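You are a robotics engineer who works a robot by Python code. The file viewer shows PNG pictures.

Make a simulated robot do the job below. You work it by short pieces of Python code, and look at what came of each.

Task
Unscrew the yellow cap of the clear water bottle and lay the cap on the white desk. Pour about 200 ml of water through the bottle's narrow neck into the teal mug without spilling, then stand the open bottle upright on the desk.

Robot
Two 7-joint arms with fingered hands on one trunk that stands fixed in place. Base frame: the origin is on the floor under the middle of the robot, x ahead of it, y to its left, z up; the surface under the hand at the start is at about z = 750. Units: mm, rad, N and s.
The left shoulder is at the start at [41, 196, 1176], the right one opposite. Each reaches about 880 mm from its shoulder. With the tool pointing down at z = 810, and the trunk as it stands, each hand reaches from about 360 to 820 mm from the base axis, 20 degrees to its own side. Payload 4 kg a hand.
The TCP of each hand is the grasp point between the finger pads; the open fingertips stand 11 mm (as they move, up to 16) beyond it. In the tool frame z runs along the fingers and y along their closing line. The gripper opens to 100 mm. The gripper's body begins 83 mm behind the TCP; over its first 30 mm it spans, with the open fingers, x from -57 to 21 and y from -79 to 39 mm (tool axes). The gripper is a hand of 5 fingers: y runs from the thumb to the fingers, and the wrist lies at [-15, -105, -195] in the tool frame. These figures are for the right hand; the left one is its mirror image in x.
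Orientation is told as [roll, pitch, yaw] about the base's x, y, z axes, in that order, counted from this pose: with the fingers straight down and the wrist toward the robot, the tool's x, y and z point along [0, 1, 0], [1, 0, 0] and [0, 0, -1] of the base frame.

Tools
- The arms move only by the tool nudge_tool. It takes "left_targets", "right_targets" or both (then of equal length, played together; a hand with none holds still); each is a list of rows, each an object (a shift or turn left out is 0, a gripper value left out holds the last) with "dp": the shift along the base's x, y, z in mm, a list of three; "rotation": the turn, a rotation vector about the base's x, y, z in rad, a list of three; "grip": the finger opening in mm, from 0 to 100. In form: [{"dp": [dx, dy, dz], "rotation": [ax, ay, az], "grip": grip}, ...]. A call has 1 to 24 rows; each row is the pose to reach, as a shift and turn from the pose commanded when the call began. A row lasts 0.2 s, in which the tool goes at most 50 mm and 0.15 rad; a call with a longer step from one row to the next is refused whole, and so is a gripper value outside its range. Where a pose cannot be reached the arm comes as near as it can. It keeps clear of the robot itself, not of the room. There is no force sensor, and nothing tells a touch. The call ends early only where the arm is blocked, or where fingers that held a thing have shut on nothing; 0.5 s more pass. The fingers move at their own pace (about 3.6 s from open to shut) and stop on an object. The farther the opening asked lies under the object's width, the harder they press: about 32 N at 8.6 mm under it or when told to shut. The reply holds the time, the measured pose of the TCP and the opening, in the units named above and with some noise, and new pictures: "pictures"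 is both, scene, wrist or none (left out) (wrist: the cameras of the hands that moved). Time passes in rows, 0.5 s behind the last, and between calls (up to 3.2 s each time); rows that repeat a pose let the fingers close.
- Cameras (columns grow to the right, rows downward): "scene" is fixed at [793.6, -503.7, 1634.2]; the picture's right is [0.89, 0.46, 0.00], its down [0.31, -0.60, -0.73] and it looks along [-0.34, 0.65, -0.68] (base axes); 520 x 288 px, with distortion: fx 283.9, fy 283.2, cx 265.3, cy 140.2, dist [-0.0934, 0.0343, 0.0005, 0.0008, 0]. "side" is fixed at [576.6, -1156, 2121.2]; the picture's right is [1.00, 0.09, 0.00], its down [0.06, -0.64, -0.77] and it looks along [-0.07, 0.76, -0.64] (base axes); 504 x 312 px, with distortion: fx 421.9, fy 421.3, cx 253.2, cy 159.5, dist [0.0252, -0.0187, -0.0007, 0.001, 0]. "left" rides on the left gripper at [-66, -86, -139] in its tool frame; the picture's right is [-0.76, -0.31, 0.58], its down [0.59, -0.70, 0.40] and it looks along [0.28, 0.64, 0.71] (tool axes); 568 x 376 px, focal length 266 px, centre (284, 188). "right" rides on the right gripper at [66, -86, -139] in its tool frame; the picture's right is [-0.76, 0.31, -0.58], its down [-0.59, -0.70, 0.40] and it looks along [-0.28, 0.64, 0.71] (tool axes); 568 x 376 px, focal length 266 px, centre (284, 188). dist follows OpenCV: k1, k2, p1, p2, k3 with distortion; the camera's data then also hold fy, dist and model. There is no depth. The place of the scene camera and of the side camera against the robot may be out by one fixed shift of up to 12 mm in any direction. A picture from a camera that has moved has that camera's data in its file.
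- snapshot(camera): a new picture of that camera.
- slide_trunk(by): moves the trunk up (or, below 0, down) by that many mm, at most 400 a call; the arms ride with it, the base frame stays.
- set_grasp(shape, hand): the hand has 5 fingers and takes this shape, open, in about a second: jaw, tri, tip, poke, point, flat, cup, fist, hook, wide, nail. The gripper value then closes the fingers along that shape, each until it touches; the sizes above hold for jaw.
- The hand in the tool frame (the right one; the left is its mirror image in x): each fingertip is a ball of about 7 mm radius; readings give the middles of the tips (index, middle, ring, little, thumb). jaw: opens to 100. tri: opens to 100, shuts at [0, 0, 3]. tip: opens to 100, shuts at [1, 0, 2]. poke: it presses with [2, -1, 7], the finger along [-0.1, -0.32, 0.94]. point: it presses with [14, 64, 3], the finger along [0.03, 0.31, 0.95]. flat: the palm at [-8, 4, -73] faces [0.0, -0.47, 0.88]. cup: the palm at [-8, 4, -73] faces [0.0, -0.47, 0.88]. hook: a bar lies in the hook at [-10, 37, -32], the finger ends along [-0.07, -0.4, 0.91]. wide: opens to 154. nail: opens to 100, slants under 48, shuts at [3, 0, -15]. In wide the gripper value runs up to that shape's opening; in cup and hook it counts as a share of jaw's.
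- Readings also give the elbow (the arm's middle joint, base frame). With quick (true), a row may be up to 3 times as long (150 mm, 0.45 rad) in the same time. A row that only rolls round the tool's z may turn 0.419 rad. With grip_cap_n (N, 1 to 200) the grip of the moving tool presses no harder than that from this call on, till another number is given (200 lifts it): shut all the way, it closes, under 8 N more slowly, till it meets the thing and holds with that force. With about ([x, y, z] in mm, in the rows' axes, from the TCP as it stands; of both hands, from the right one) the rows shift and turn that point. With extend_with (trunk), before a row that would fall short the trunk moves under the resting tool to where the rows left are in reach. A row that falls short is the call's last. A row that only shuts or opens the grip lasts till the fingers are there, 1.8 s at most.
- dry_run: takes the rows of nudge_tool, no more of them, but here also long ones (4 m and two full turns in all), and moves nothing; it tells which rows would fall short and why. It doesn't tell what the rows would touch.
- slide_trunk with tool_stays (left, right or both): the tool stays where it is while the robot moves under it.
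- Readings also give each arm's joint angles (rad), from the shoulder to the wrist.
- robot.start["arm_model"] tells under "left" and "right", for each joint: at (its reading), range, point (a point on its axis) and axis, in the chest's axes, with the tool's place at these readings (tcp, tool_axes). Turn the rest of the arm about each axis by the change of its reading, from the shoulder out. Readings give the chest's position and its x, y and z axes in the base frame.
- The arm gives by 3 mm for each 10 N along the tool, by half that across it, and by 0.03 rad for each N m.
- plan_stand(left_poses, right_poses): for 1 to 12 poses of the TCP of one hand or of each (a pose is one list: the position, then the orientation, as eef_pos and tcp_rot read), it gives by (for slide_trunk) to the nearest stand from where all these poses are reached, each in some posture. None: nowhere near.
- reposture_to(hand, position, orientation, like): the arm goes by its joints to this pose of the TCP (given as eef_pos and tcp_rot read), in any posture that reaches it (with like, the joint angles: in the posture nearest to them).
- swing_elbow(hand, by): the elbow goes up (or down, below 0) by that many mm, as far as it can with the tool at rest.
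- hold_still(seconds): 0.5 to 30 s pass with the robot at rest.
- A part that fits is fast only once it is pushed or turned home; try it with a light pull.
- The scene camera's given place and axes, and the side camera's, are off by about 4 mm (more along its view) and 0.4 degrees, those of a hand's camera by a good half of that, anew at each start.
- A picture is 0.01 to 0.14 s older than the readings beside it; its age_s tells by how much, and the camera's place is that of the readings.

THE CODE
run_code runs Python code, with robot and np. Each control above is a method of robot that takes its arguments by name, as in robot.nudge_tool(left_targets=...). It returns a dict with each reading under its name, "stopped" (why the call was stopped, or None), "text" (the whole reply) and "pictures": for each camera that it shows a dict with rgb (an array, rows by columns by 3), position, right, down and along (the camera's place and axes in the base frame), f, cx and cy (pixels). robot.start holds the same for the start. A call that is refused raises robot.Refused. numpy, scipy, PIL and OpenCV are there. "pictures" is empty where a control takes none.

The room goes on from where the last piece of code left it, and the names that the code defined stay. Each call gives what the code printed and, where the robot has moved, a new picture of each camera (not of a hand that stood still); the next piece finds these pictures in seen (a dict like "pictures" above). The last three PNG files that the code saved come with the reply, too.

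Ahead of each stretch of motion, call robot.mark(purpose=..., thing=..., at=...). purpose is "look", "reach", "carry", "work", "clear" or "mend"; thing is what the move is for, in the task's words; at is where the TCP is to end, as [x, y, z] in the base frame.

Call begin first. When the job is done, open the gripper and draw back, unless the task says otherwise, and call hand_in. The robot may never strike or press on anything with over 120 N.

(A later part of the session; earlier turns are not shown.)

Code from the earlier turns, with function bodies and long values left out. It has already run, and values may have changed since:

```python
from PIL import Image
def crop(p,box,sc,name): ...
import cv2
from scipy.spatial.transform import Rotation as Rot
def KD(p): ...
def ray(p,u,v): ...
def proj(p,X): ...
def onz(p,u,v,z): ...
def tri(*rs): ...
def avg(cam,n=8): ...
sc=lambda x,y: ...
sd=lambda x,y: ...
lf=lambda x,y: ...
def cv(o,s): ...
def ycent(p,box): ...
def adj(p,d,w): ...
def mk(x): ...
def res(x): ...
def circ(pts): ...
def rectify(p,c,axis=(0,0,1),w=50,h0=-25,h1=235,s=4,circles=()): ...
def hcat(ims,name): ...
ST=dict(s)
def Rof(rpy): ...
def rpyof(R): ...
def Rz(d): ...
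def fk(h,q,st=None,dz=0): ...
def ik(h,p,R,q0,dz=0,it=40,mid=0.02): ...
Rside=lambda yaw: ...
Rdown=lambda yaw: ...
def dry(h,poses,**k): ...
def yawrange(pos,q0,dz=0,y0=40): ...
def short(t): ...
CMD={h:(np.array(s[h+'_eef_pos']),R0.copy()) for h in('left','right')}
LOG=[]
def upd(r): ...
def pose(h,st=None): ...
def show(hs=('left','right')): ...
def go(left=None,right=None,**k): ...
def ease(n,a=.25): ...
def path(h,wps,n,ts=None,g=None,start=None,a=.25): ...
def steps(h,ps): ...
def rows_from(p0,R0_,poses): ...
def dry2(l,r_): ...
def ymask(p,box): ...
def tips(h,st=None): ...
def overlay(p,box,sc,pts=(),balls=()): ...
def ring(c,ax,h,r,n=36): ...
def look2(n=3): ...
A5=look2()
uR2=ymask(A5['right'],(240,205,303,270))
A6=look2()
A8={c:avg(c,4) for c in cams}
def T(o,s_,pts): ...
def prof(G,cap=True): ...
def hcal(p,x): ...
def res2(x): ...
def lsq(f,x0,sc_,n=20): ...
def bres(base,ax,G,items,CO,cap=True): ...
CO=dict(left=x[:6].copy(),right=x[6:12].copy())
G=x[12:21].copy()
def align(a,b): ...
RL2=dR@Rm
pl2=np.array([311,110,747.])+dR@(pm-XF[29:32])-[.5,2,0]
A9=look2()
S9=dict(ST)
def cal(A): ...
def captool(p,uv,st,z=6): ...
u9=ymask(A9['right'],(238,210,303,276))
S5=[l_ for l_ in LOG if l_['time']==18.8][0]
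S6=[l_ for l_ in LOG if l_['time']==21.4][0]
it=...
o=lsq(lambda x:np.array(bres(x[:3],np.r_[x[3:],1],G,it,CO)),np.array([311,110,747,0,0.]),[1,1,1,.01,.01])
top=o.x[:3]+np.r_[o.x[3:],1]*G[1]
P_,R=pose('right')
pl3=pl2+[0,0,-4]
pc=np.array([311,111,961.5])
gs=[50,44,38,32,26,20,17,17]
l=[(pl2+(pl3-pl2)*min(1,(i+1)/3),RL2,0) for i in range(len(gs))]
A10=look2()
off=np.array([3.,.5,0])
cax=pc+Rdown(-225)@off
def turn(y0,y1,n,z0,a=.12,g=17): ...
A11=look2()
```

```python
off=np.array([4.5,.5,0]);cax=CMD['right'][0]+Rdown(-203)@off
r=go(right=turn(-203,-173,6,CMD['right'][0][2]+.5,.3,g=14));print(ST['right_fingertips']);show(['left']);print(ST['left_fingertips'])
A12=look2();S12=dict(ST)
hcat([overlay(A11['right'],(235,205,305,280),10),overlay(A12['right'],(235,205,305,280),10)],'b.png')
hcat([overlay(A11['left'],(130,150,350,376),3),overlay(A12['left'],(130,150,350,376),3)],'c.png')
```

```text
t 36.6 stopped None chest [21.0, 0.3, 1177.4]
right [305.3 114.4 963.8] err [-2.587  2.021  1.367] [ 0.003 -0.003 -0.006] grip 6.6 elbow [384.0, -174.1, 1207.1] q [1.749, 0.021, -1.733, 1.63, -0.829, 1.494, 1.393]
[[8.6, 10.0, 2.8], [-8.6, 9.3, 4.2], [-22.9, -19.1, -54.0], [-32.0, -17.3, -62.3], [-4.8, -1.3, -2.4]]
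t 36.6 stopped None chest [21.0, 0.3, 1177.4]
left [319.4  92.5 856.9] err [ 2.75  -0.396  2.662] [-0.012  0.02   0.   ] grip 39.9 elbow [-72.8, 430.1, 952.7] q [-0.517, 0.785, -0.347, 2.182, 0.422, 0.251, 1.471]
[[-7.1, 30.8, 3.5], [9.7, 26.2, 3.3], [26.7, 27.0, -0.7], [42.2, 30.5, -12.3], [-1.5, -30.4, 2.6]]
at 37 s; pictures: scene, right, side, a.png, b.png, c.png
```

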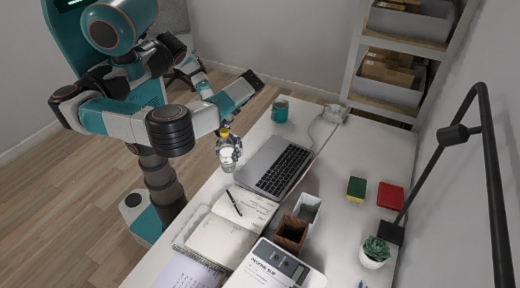

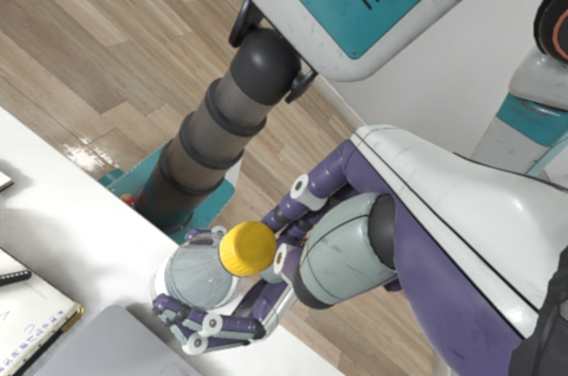

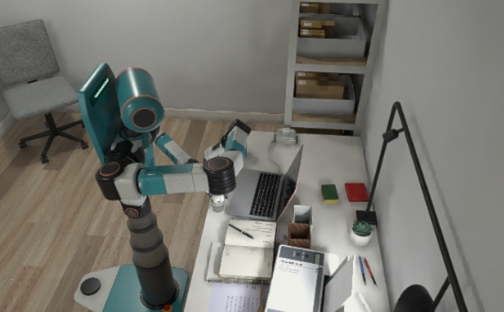

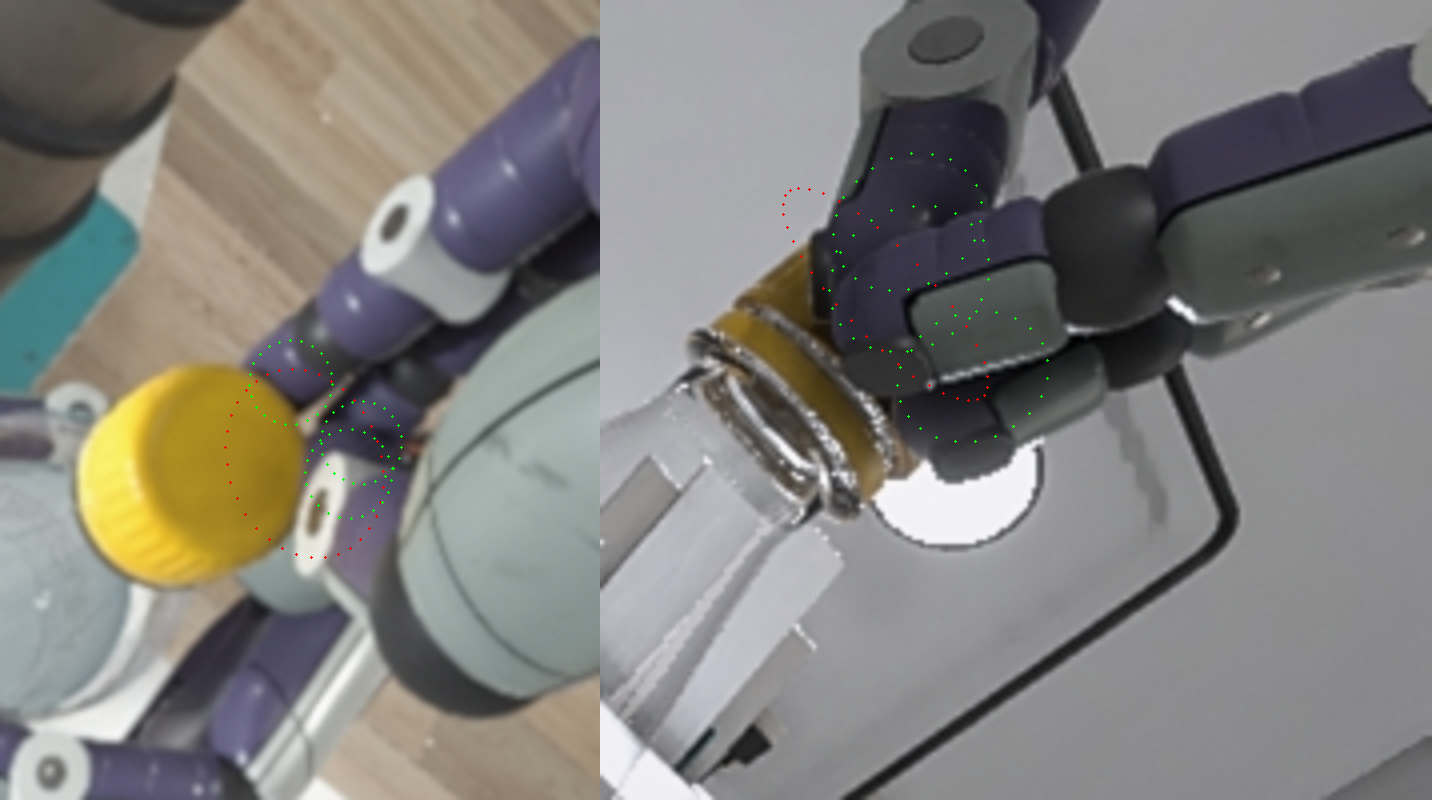

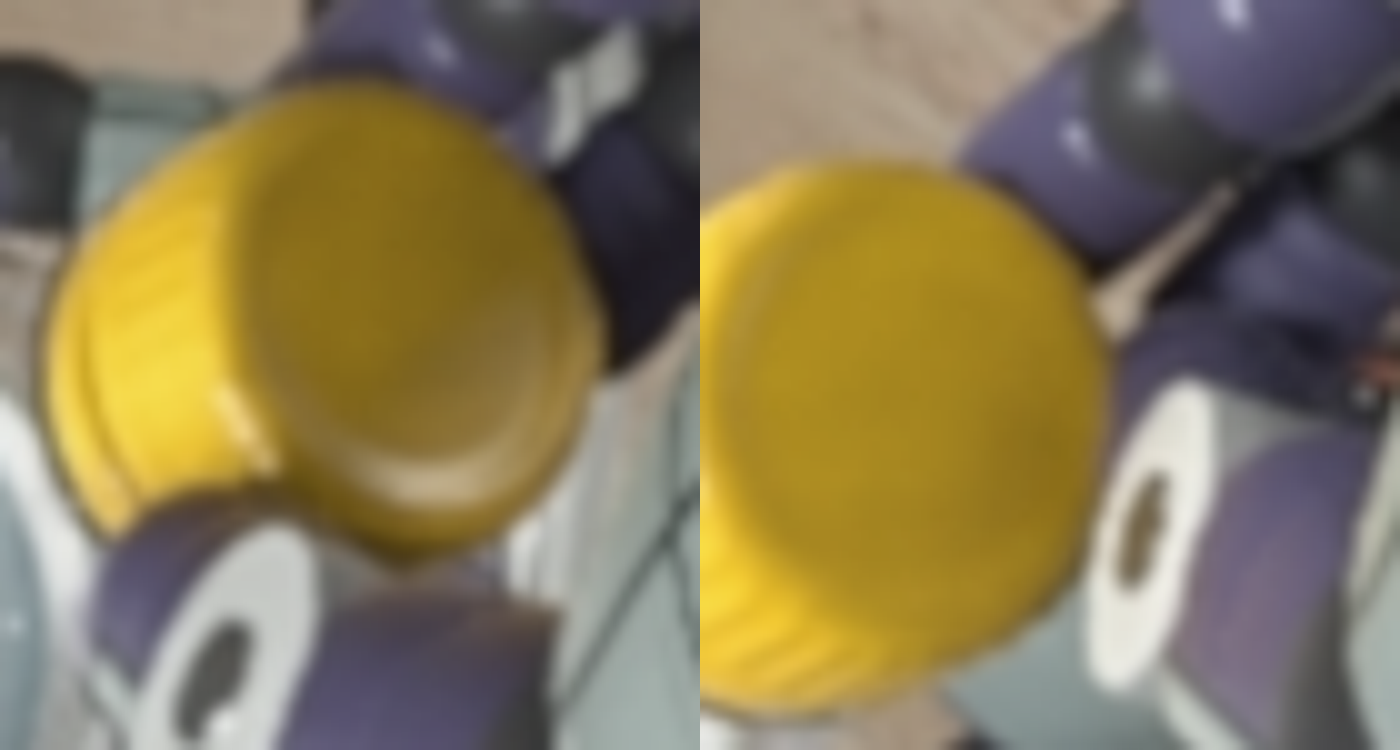

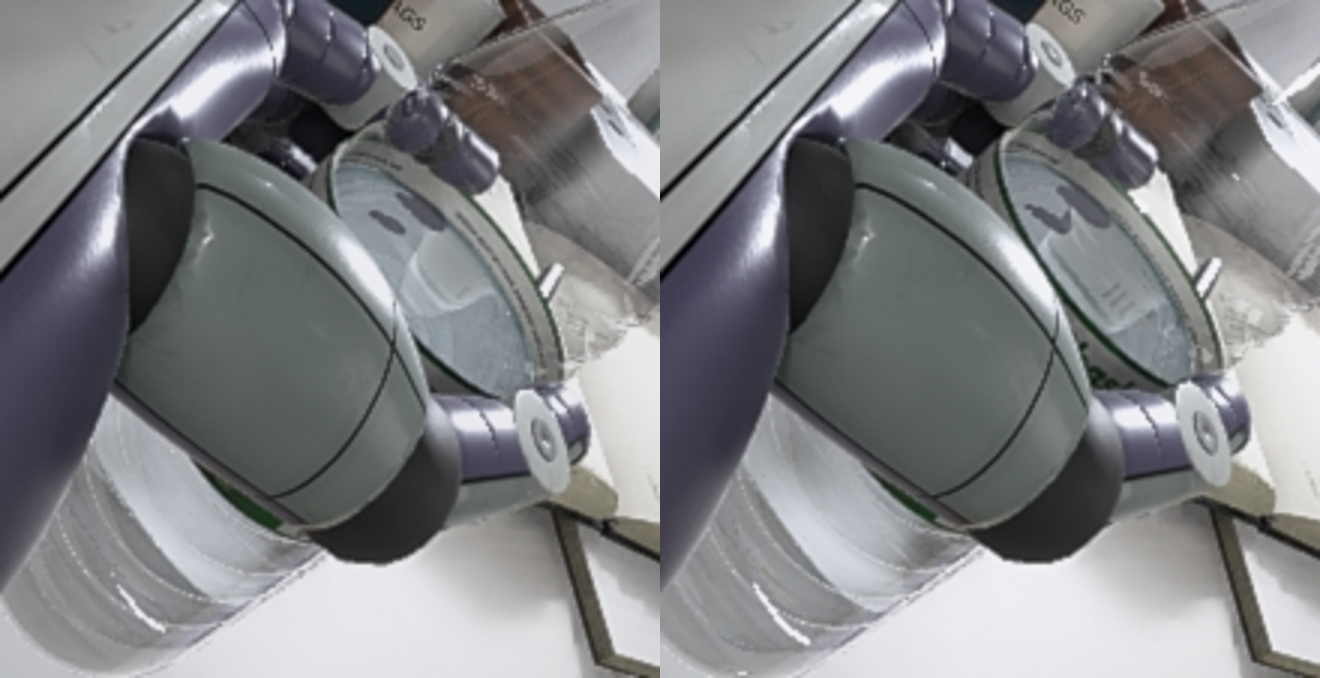

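```python
def Rt(psi,beta): return Rdown(psi)@Rot.from_euler('y',beta,degrees=True).as_matrix()
cp=np.array([311,110,958.])
for beta in(-60,-75,-88):
    a=[(cp+[0,0,25],Rt(-173,0),50),(cp+[0,0,25],Rt(-185,beta/2),50)]+[(cp,Rt(y,beta),50) for y in range(-200,-291,-10)]
    print(beta,'cw',short(dry('right',a)))
    a=[(cp+[0,0,25],Rt(-173,0),50),(cp+[0,0,25],Rt(-200,beta/2),50)]+[(cp,Rt(y,beta),50) for y in range(-230,-99,10)]
    print(beta,'ccw',short(dry('right',a)))
    q=np.array(ST['right_joint angles'])
    for t in np.linspace(0,1,10):q,e=ik('right',cp,Rt(-173-57*t,beta*t),q)
    for y in range(-230,-129,20):
        q,e=ik('right',cp,Rt(y,beta),q);print('  ',y,q,round(e,3),fk('right',q)[2][[3,5]].round().ravel())
for beta in(70,88):
    a=[(cp+[0,0,25],Rt(y,0),50) for y in(-173,-120,-60,0)]+[(cp+[0,0,25],Rt(0,beta/2),50)]+[(cp,Rt(y,beta),50) for y in range(-20,121,10)]
    print(beta,'thumb up',short(dry('right',a)))
```

```text
-60 cw right hand would fall short: row 7, 8, 9, 10, 11, 12 (row 7: joint 4 at its end (1 is at the shoulder); short by 2.0 mm and 0.122 rad; another posture of the arm reaches the last pose; with extend_with the robot looks for a place from which the rows are in reach)
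-60 ccw every row is in reach
   -230 [ 0.987  0.67  -1.386  2.493 -2.494  0.718  2.35 ] 0.0 [ 272. -386. 1005.  255.  -74. 1069.]
   -210 [ 1.441  0.71  -1.746  2.315 -1.515  0.318  1.495] 0.0 [ 314. -397. 1115.  322.  -82. 1069.]
   -190 [ 1.285  0.642 -1.508  2.089 -0.938  0.778  0.806] 0.0 [ 316. -377. 1076.  387.  -67. 1068.]
   -170 [ 1.283  0.491 -1.453  1.843 -0.778  1.185  0.549] 0.0 [ 338. -331. 1068.  443.  -31. 1068.]
   -150 [ 1.33   0.308 -1.475  1.594 -0.708  1.544  0.352] 0.0 [ 361. -271. 1076.  483.   23. 1068.]
   -130 [ 1.394  0.11  -1.545  1.357 -0.688  1.858  0.145] 0.0 [ 375. -204. 1092.  502.   87. 1068.]
-75 cw right hand would fall short: row 7, 8, 9, 10, 11, 12 (row 7: joint 4 at its end (1 is at the shoulder); short by 1.0 mm and 0.087 rad; the last pose is in reach with the trunk moved by 100.0 mm; with extend_with the robot looks for a place from which the rows are in reach)
-75 ccw right hand would fall short: row 15, 16 (row 15: joint 6 at its end (1 is at the shoulder); short by 1.0 mm and 0.07 rad; no clear posture reaches the last pose from here; it does with the tool turned by [0.07, -0.017, -0.244] rad about the base axes; with extend_with the robot looks for a place from which the rows are in reach)
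   -230 [ 0.622  0.696 -1.21   2.486 -2.62   0.553  2.004] 0.0 [ 197. -394.  942.  237.  -89. 1023.]
   -210 [ 1.703  0.637 -2.206  2.308 -1.815 -0.261  1.595] 0.0 [ 331. -381. 1176.  310. -102. 1023.]
   -190 [ 1.988  0.346 -2.508  2.071 -2.334 -0.754  2.166] 0.0 [ 358. -296. 1265.  383.  -90. 1023.]
   -170 [ 1.972  0.203 -2.499  1.806 -2.655 -1.095  2.409] 0.0 [ 370. -248. 1263.  447.  -53. 1023.]
   -150 [ 1.939  0.013 -2.511  1.53  -2.807 -1.454  2.447] 0.0 [ 376. -183. 1253.  494.    3. 1023.]
   -130 [ 1.942 -0.214 -2.546  1.309 -2.807 -1.749  2.411] 0.131 [ 365. -107. 1250.  508.   81. 1036.]
-88 cw right hand would fall short: row 11, 12 (row 11: the arm would meet the robot's body; short by 0.0 mm and 0.122 rad; the last pose is in reach with the trunk moved by 100.0 mm; with extend_with the robot looks for a place from which the rows are in reach)
-88 ccw right hand would fall short: row 14, 15, 16 (row 14: joint 6 at its end (1 is at the shoulder); short by 0.0 mm and 0.052 rad; no clear posture reaches the last pose from here; it does with the tool turned by [0.017, 0.0, -0.524] rad about the base axes; with extend_with the robot looks for a place from which the rows are in rea
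   -230 [ 0.409  0.699 -1.124  2.421 -2.555  0.308  1.628] 0.0 [ 146. -396.  916.  230.  -96.  980.]
   -210 [ 1.433  0.725 -2.053  2.25  -2.199 -0.33   1.674] 0.0 [ 306. -403. 1105.  305. -111.  980.]
   -190 [ 1.769  0.472 -2.377  2.015 -2.476 -0.803  2.066] 0.0 [ 356. -333. 1194.  381. -100.  980.]
   -170 [ 1.826  0.259 -2.449  1.743 -2.659 -1.195  2.25 ] 0.0 [ 376. -265. 1215.  448.  -63.  980.]
   -150 [ 1.796  0.062 -2.456  1.453 -2.806 -1.559  2.336] 0.0 [ 384. -198. 1206.  499.   -6.  980.]
   -130 [ 1.784 -0.195 -2.546  1.172 -2.806 -1.91   2.309] 0.077 [ 374. -113. 1198.  524.   71.  986.]
70 thumb up right hand would fall short: row 5, 6, 7, 8, 9, 10, 11 (row 5: joint 4 at its end (1 is at the shoulder); short by 2.0 mm and 0.105 rad; another posture of the arm reaches the last pose; with extend_with the robot looks for a place from which the rows are in reach)
88 thumb up right hand would fall short: row 5, 6, 7, 8, 9, 10, 11 (row 5: joint 4 at its end (1 is at the shoulder); short by 1.0 mm and 0.367 rad; another posture of the arm reaches the last pose; with extend_with the robot looks for a place from which the rows are in reach)
at 37 s; pictures: scene, side
```

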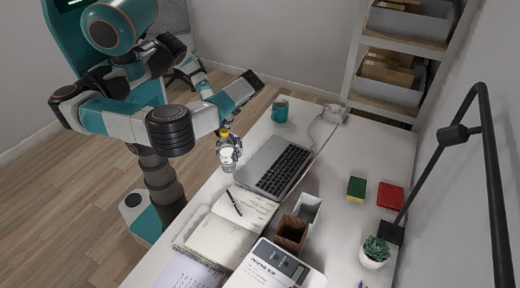

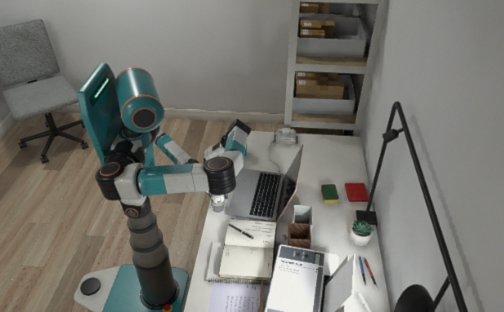

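```python
p,R=CMD['right']
robot.mark(purpose='mend',thing='yellow cap',at=(p+[0,0,26]).tolist())
d=-R[:,0]*.9+R[:,1]*.4
ps=[(p+d*4+[0,0,1],R,20),(p+d*9+[0,0,5],R,26),(p+d*12+[0,0,14],Rt(-175,-3),32),(p+d*12+[0,0,23],Rt(-178,-9),38),(p+d*12+[0,0,27],Rt(-180,-13),44)]
r=go(right=ps)
r=robot.set_grasp(shape='tip',hand='right');upd(r);show();print(ST['right_fingertips'],ST['left_fingertips'])
A13={c:avg(c,4) for c in('left','right','scene')};S13=dict(ST)
hcat([rectify(p,[311.4,109.8,746.5],s=4,w=45,circles=[(218,14),(198,15.2),(113,31.7),(10,31.7)]) for p in cal(A13).values()],'c.png')
hcat([overlay(A8['left'],(370,70,480,180),6),overlay(A13['left'],(370,70,480,180),6)],'b.png')
```

```text
t 38.1 stopped None chest [20.9, 0.6, 1177.4]
right [302.  122.8 989.2] err [ 0.194  0.287 -0.233] [-0.005 -0.002 -0.005] grip 39.7 elbow [382.2, -223.6, 1206.0] q [1.731, 0.168, -1.646, 1.763, -0.833, 1.319, 1.408]
t 39.0 stopped None chest [20.9, 0.4, 1177.4]
left [316.6  95.5 857.3] err [-0.05   2.604  3.062] [-0.018  0.018  0.002] grip 39.5 elbow [-75.9, 431.8, 955.5] q [-0.525, 0.792, -0.344, 2.178, 0.426, 0.269, 1.477]
right [302.2 122.4 989. ] err [ 0.394 -0.113 -0.433] [-0.005 -0.002 -0.006] grip 99.9 elbow [382.7, -226.5, 1204.7] q [1.731, 0.169, -1.646, 1.765, -0.833, 1.319, 1.408]
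[[1.0, 55.4, -1.2], [-9.3, -10.2, -29.1], [-24.6, -16.1, -41.3], [-32.2, -15.8, -49.2], [0.2, -56.0, 3.2]] [[-7.1, 29.9, 3.2], [9.8, 25.5, 2.8], [26.7, 27.0, -0.7], [42.2, 30.5, -12.3], [-0.9, -30.8, 3.3]]
at 39 s; pictures: scene, right, left, side, c.png, b.png
```

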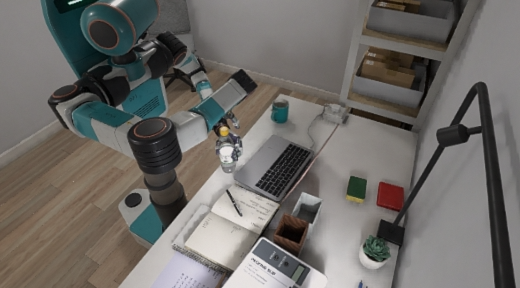

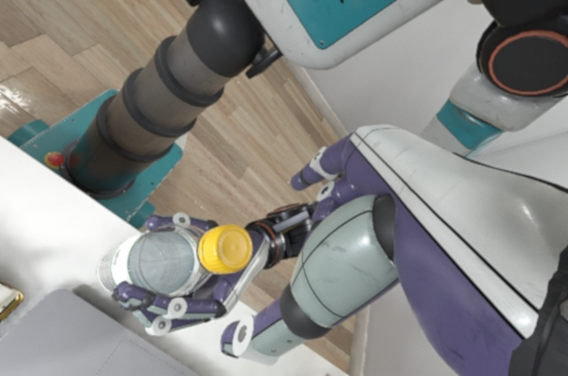

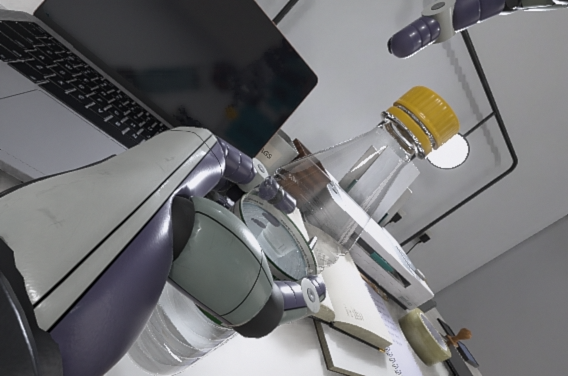

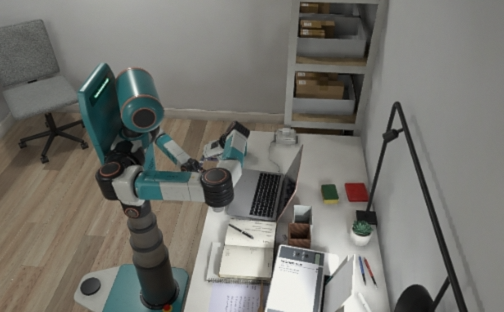

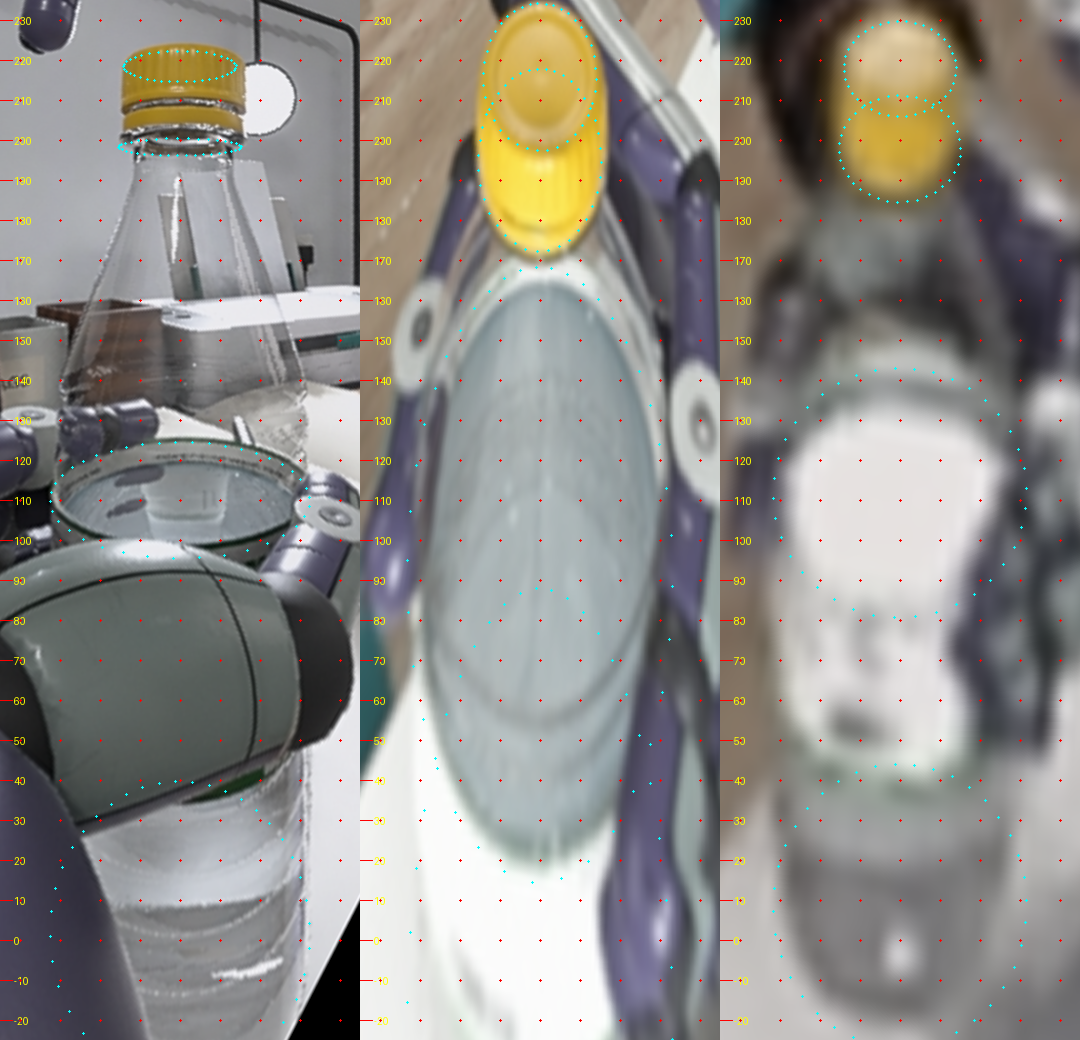

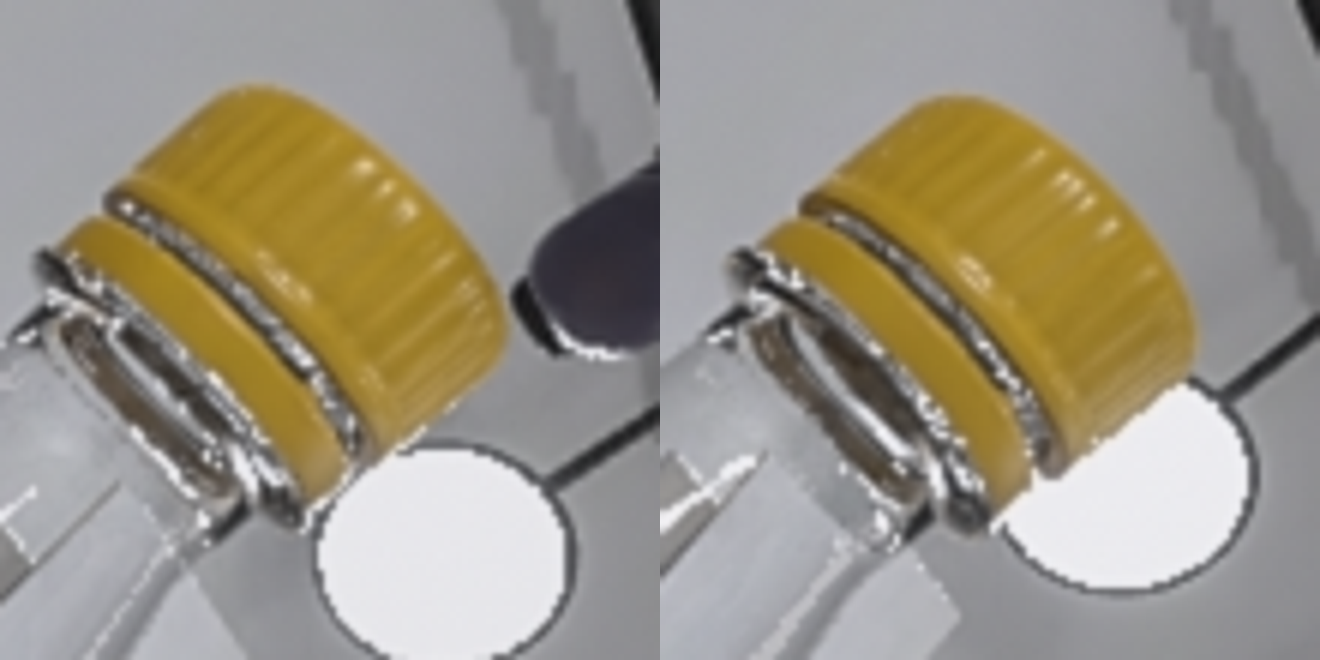

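```python
off=np.array([.5,0,2.]);cax=np.array([311,109.5,959.5])
def capose(psi,beta,dz=0,g=None):
    R=Rt(psi,beta);return (cax+[0,0,dz]-R@off,R,g)
robot.mark(purpose='reach',thing='yellow cap',at=capose(-200,-66)[0].tolist())
ps=path('right',[capose(-195,-54,16)[:2],capose(-200,-66)[:2]],11,ts=[.72,1],g=48);print(steps('right',ps),short(dry('right',ps+[capose(y,-66) for y in range(-190,-119,10)])))
r=go(right=ps);print(ST['right_fingertips'])
def look2(n=3):
    A={c:avg(c,n) for c in('left','right')};C=cal(A)
    bl=list(tips('right')[[0,4]]);p,R=pose('right');pts=ring(p+R@off,[0,0,1],0,15.2)
    hcat([overlay(C['right'],(200,150,350,330),4,pts,bl),overlay(C['left'],(350,50,500,194),5,pts,bl)],'a.png');return A
A14=look2();S14=dict(ST);print(tips('right')[[0,4]])
```

```text
(np.float64(6.71080475414803), 0.13369591586684382) every row is in reach
t 41.7 stopped None chest [21.4, 0.8, 1177.6]
right [309.9 107.  960.9] err [-0.545 -0.974  0.13 ] [-0.002  0.006 -0.01 ] grip 52.9 elbow [293.7, -402.1, 1058.5] q [1.199, 0.73, -1.501, 2.222, -1.112, 0.545, 0.913]
[[0.6, 32.4, 4.4], [-8.5, -12.4, -32.3], [-24.6, -16.1, -41.3], [-34.0, -15.5, -47.8], [0.0, -32.2, 3.0]]
[[280.872 121.902 958.709]
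 [341.006  98.263 959.508]]
at 42 s; pictures: scene, right, side, a.png
```

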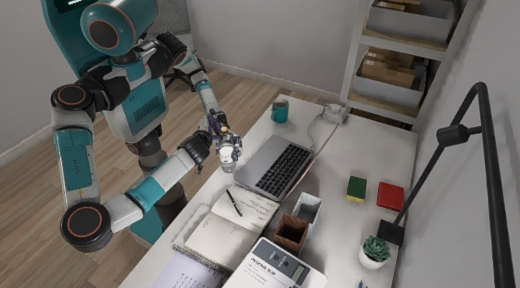

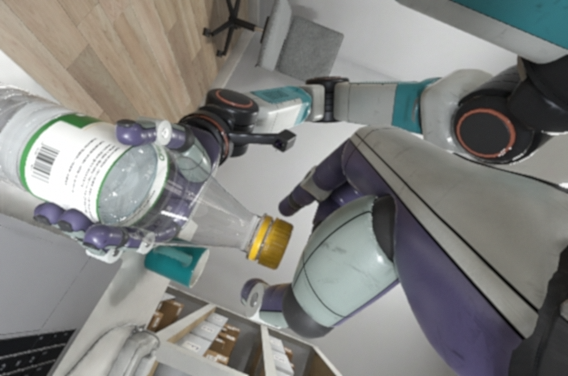

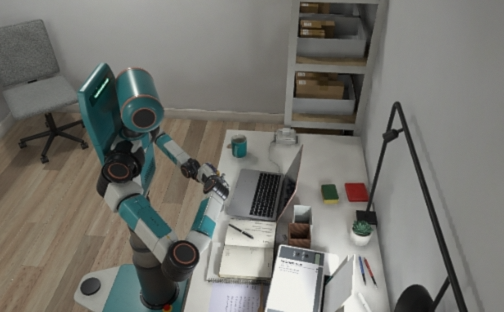

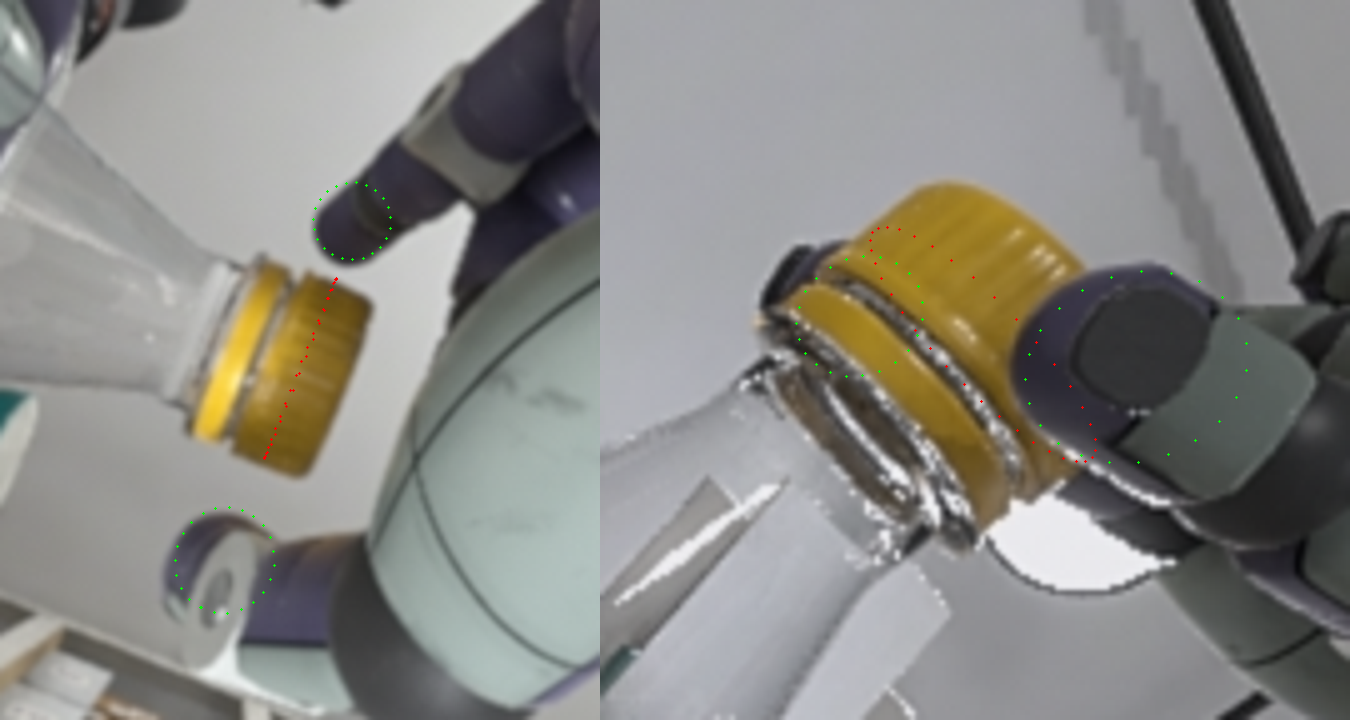

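```python
cax=np.array([311.5,110,960.5])
r=go(right=[capose(-200,-66,0,44),capose(-200,-66,0,0)]);print(ST['right_fingertips']);show(['left'])
A15=look2();S15=dict(ST);print(tips('right')[[0,4]])
```

```text
t 44.0 stopped None chest [21.3, 0.7, 1177.6]
right [312.9 108.8 961.8] err [1.955 0.326 0.03 ] [-0.004  0.005 -0.016] grip 23.7 elbow [291.8, -402.0, 1062.4] q [1.203, 0.728, -1.501, 2.22, -1.115, 0.541, 0.918]
[[1.2, 22.0, 3.8], [-9.0, -15.7, -42.2], [-23.9, -19.4, -49.1], [-31.9, -17.9, -58.0], [-0.1, -16.7, 3.5]]
t 44.0 stopped None chest [21.3, 0.7, 1177.6]
left [316.4  93.6 856.8] err [-0.25   0.704  2.562] [-0.015  0.021  0.004] grip 39.2 elbow [-78.9, 428.8, 955.0] q [-0.532, 0.787, -0.34, 2.183, 0.424, 0.265, 1.471]
[[293.398 119.422 959.21 ]
 [329.651 105.866 960.402]]
at 44 s; pictures: scene, right, side, a.png
```

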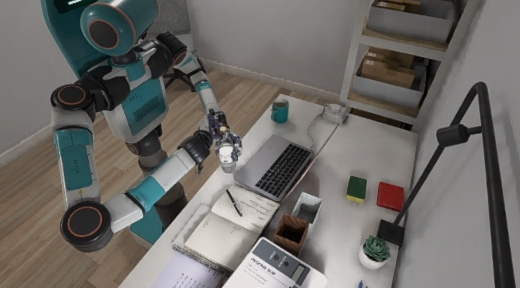

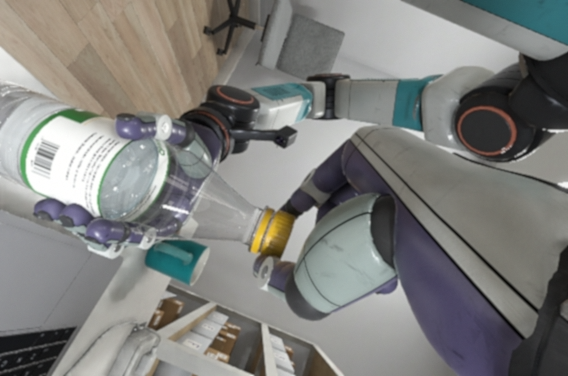

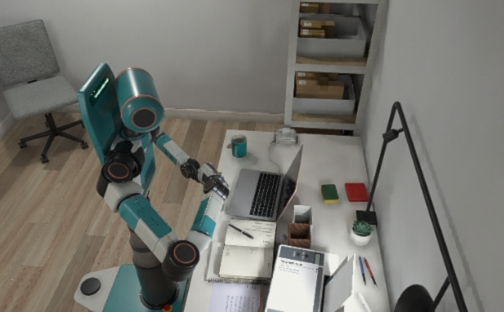

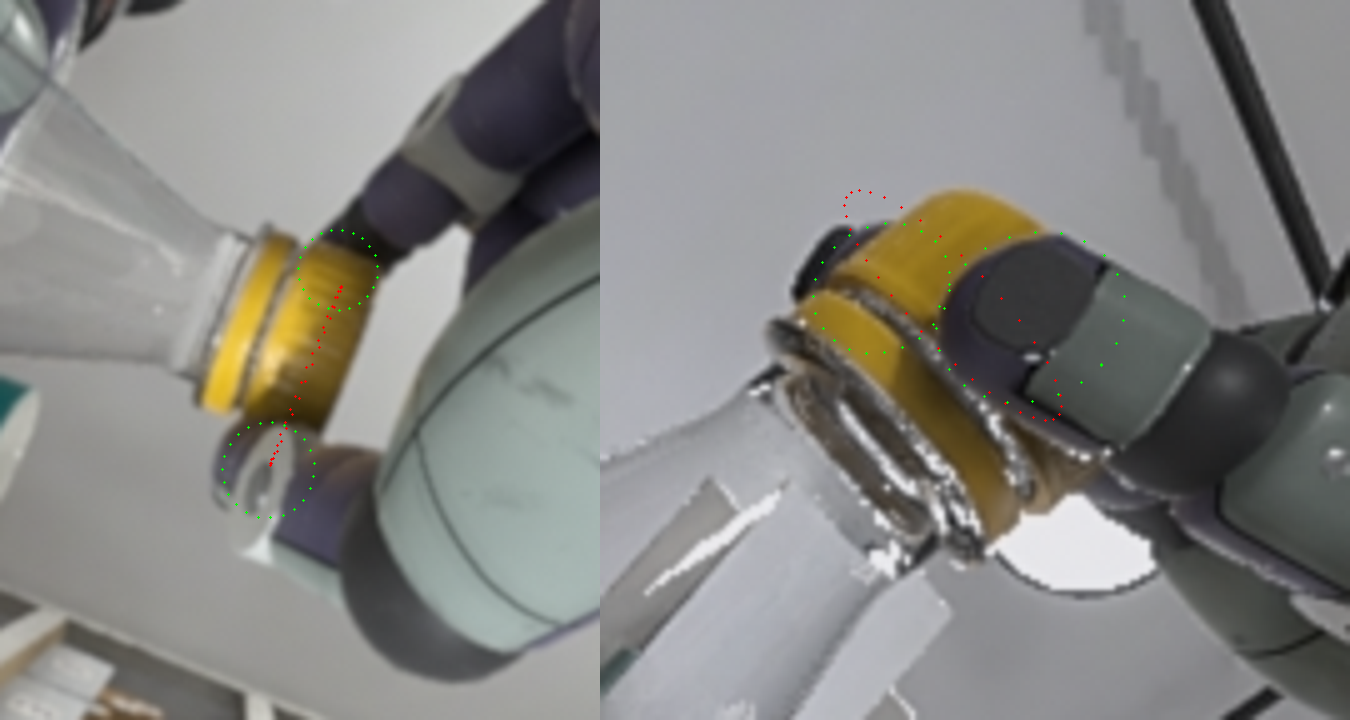

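```python
off=np.array([1.7,2.7,-.7]);cax=CMD['right'][0]+CMD['right'][1]@off
robot.mark(purpose='work',thing='yellow cap',at=cax.tolist())
ps=[capose(y,-66,(y+200)/120,0) for y in -200+28*ease(7,.3)]
r=go(right=ps);print(ST['right_fingertips']);show(['left'])
A16=look2();S16=dict(ST);print(tips('right')[[0,4]])
hcat([overlay(A15['right'],(235,190,305,280),9),overlay(A16['right'],(235,190,305,280),9)],'b.png')
hcat([overlay(A15['left'],(130,150,350,376),3),overlay(A16['left'],(130,150,350,376),3)],'c.png')
```

```text
t 45.7 stopped None chest [21.6, 0.8, 1177.5]
right [312.  113.  961.6] err [ 1.559  3.159 -0.404] [ 0.002  0.004 -0.015] grip 25.9 elbow [322.7, -340.9, 1039.5] q [1.178, 0.525, -1.374, 1.868, -0.789, 1.148, 0.499]
[[0.1, 23.4, 3.4], [-8.3, -15.2, -48.9], [-22.6, -20.1, -55.0], [-31.9, -17.0, -63.3], [0.4, -12.7, 1.5]]
t 45.7 stopped None chest [21.6, 0.8, 1177.5]
left [315.7  93.3 857. ] err [-0.95   0.404  2.762] [-0.014  0.018  0.011] grip 39.5 elbow [-78.7, 425.9, 954.1] q [-0.536, 0.773, -0.337, 2.185, 0.421, 0.258, 1.463]
[[288.394 113.136 960.226]
 [324.447 115.778 960.576]]
at 46 s; pictures: scene, right, side, a.png, b.png, c.png
```

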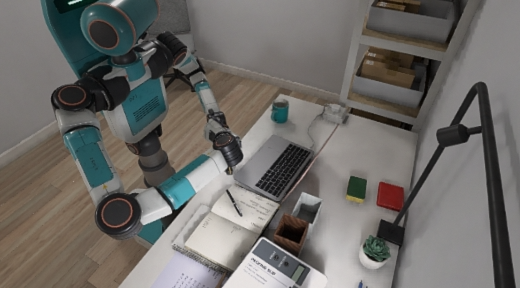

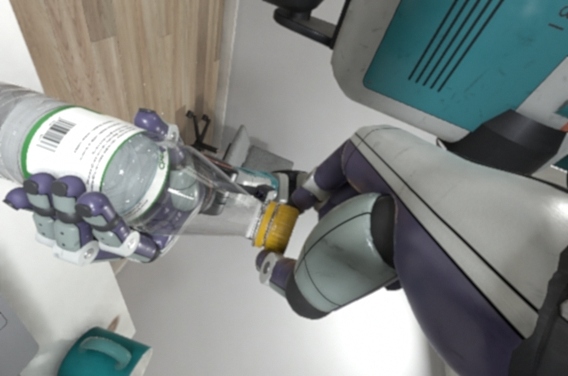

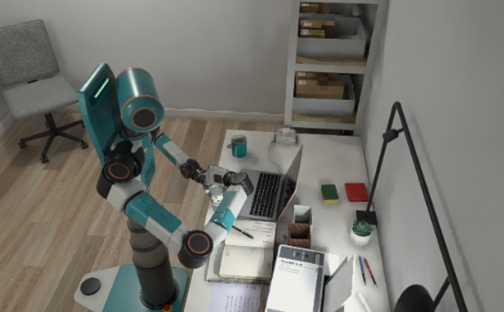

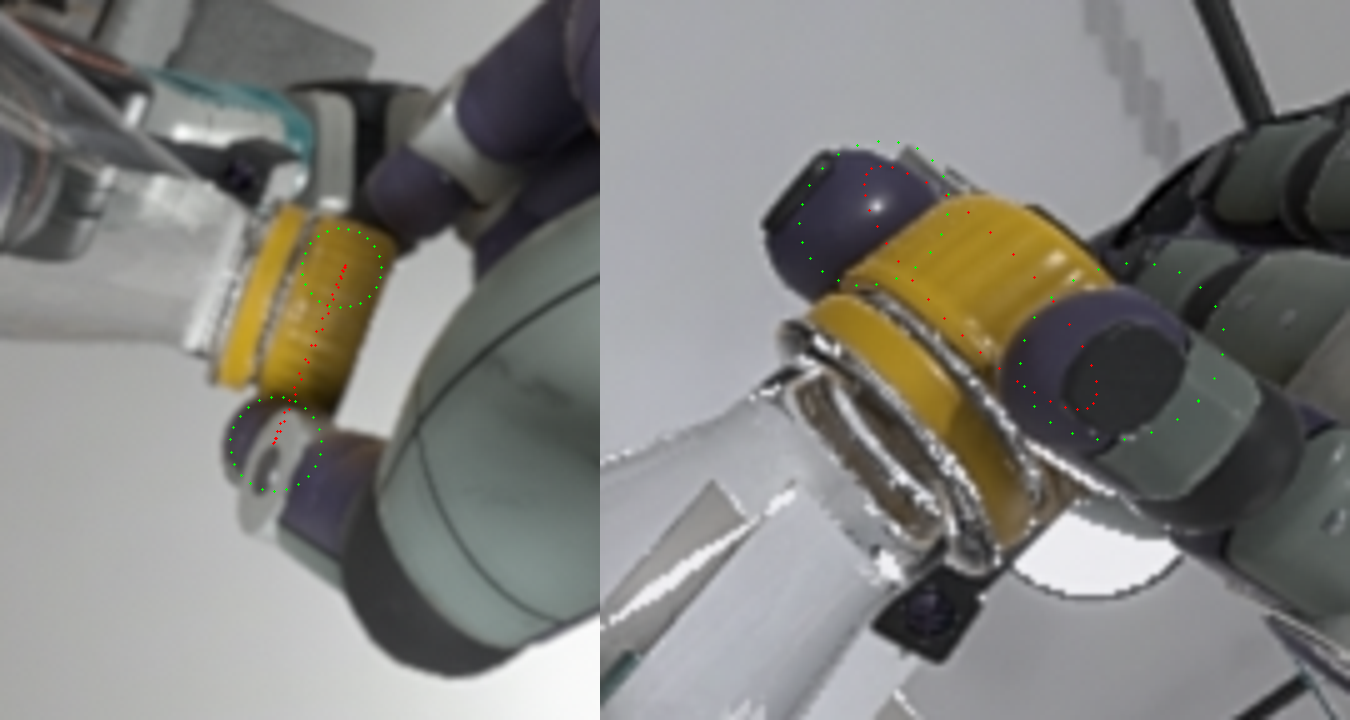

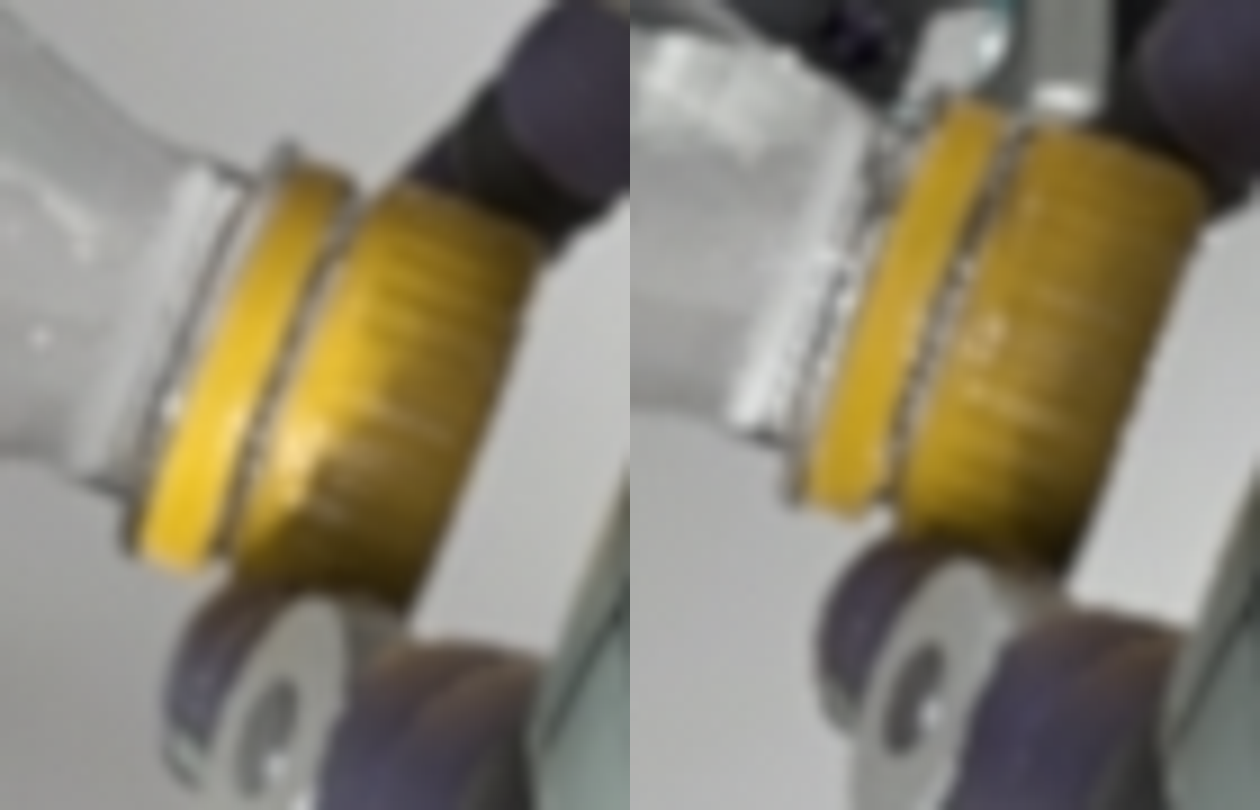

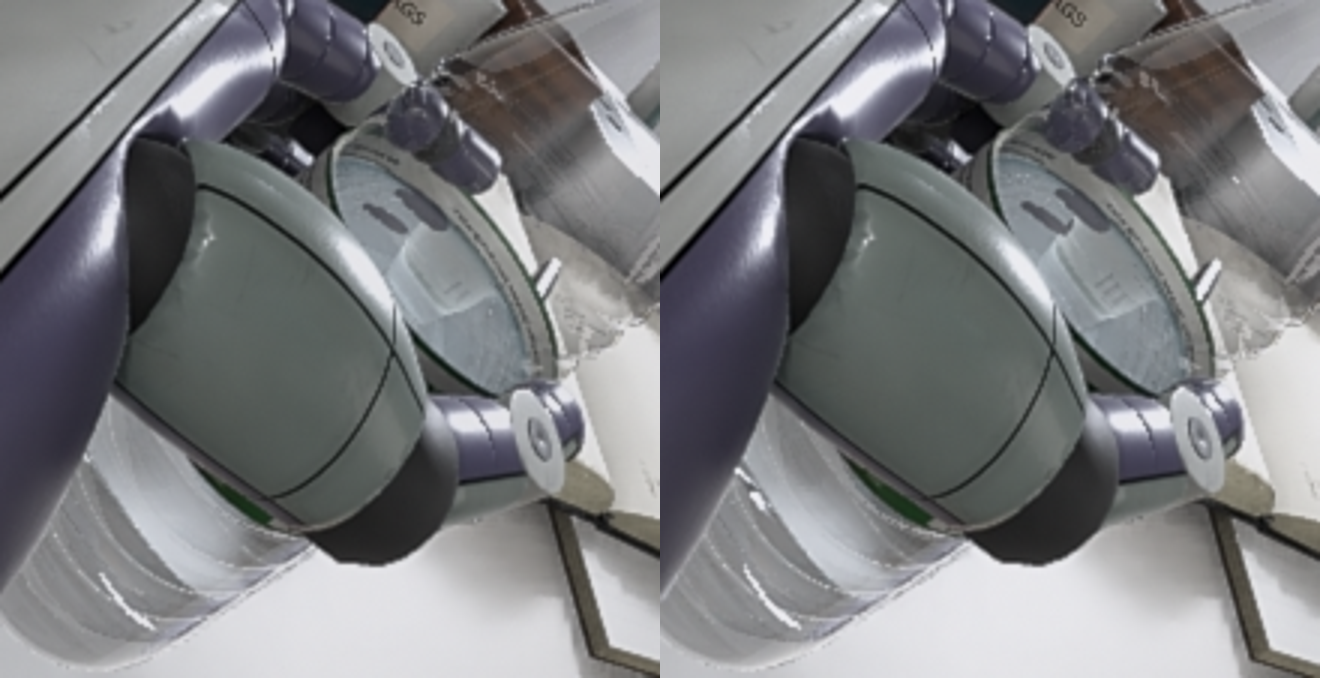

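```python
def unwrap(p,c,r,a0,a1,h0,h1,sa=5,sh=10,ax=(0,0,1)):
    ax=np.array(ax,float);ax/=np.linalg.norm(ax);Rr_=align(np.array([0,1e-9,1.]),ax)
    A_,H=np.meshgrid(np.radians(np.arange(a0,a1,1/sa)),np.arange(h1,h0,-1/sh))
    X=np.array(c)+np.stack([r*np.cos(A_),r*np.sin(A_),H],-1)@Rr_.T
    uv=proj(p,X.reshape(-1,3)).reshape(*H.shape,2).astype(np.float32)
    return cv2.remap(np.array(p['rgb'],np.uint8),uv[...,0],uv[...,1],cv2.INTER_CUBIC)
def vcat(ims,name):
    W=max(i.width for i in ims);H=sum(i.height for i in ims);o=Image.new('RGB',(W,H));y=0
    for i in ims:o.paste(i,(0,y));y+=i.height
    o.save(name)
# ring centres from the ring's two ends in each picture
ends={'14':(T((200,150),4,[(277,264),(208,441)]),T((350,50),5,[(190,298),(392,520)])),
'15':(T((200,150),4,[(283,237),(217,413)]),T((350,50),5,[(203,303),(402,527)])),
'16':(T((200,150),4,[(294,207),(232,388)]),T((350,50),5,[(217,308),(418,533)]))}
ims=[];ims2=[];ims3=[]
for k,A in(('14',A14),('15',A15),('16',A16)):
    C=cal(A);c,er=tri(ray(C['right'],*np.mean(ends[k][0],0)),ray(C['left'],*np.mean(ends[k][1],0)));print(k,c,er)
    for cam,i,a0,lst in(('right',0,-100,ims),('left',1,60,ims2)):
        o_,d_=ray(C[cam],*np.mean(ends[k][i],0));cc_=o_+d_*((c-o_)@d_)
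        lst.append(Image.fromarray(unwrap(C[cam],cc_,15.2,a0,a0+170,-6,20,sa=6)))
    ims3.append(Image.fromarray(unwrap(C['right'],(np.r_[c[:2],750]+[311.4,109.5,750])/2,31.5,-130,10,50,120,sa=7,sh=4)))
    st={'14':S14,'15':S15,'16':S16}[k];P_,R=pose('right',st);print('  cap in tool',R.T@(c+[0,0,9]-P_))
vcat(ims,'a.png');vcat(ims2,'b.png');vcat(ims3,'c.png')
```

```text
14 [311.898 108.081 950.194] [0.1, 0.1]
  cap in tool [ 0.846 -1.5    2.259]
15 [310.096 106.107 949.924] [0.7, 0.7]
  cap in tool [ 4.072  1.651 -2.02 ]
16 [308.711 103.81  949.881] [0.2, 0.2]
  cap in tool [ 6.029  4.395 -6.856]
at 46 s; pictures: a.png, b.png, c.png
```

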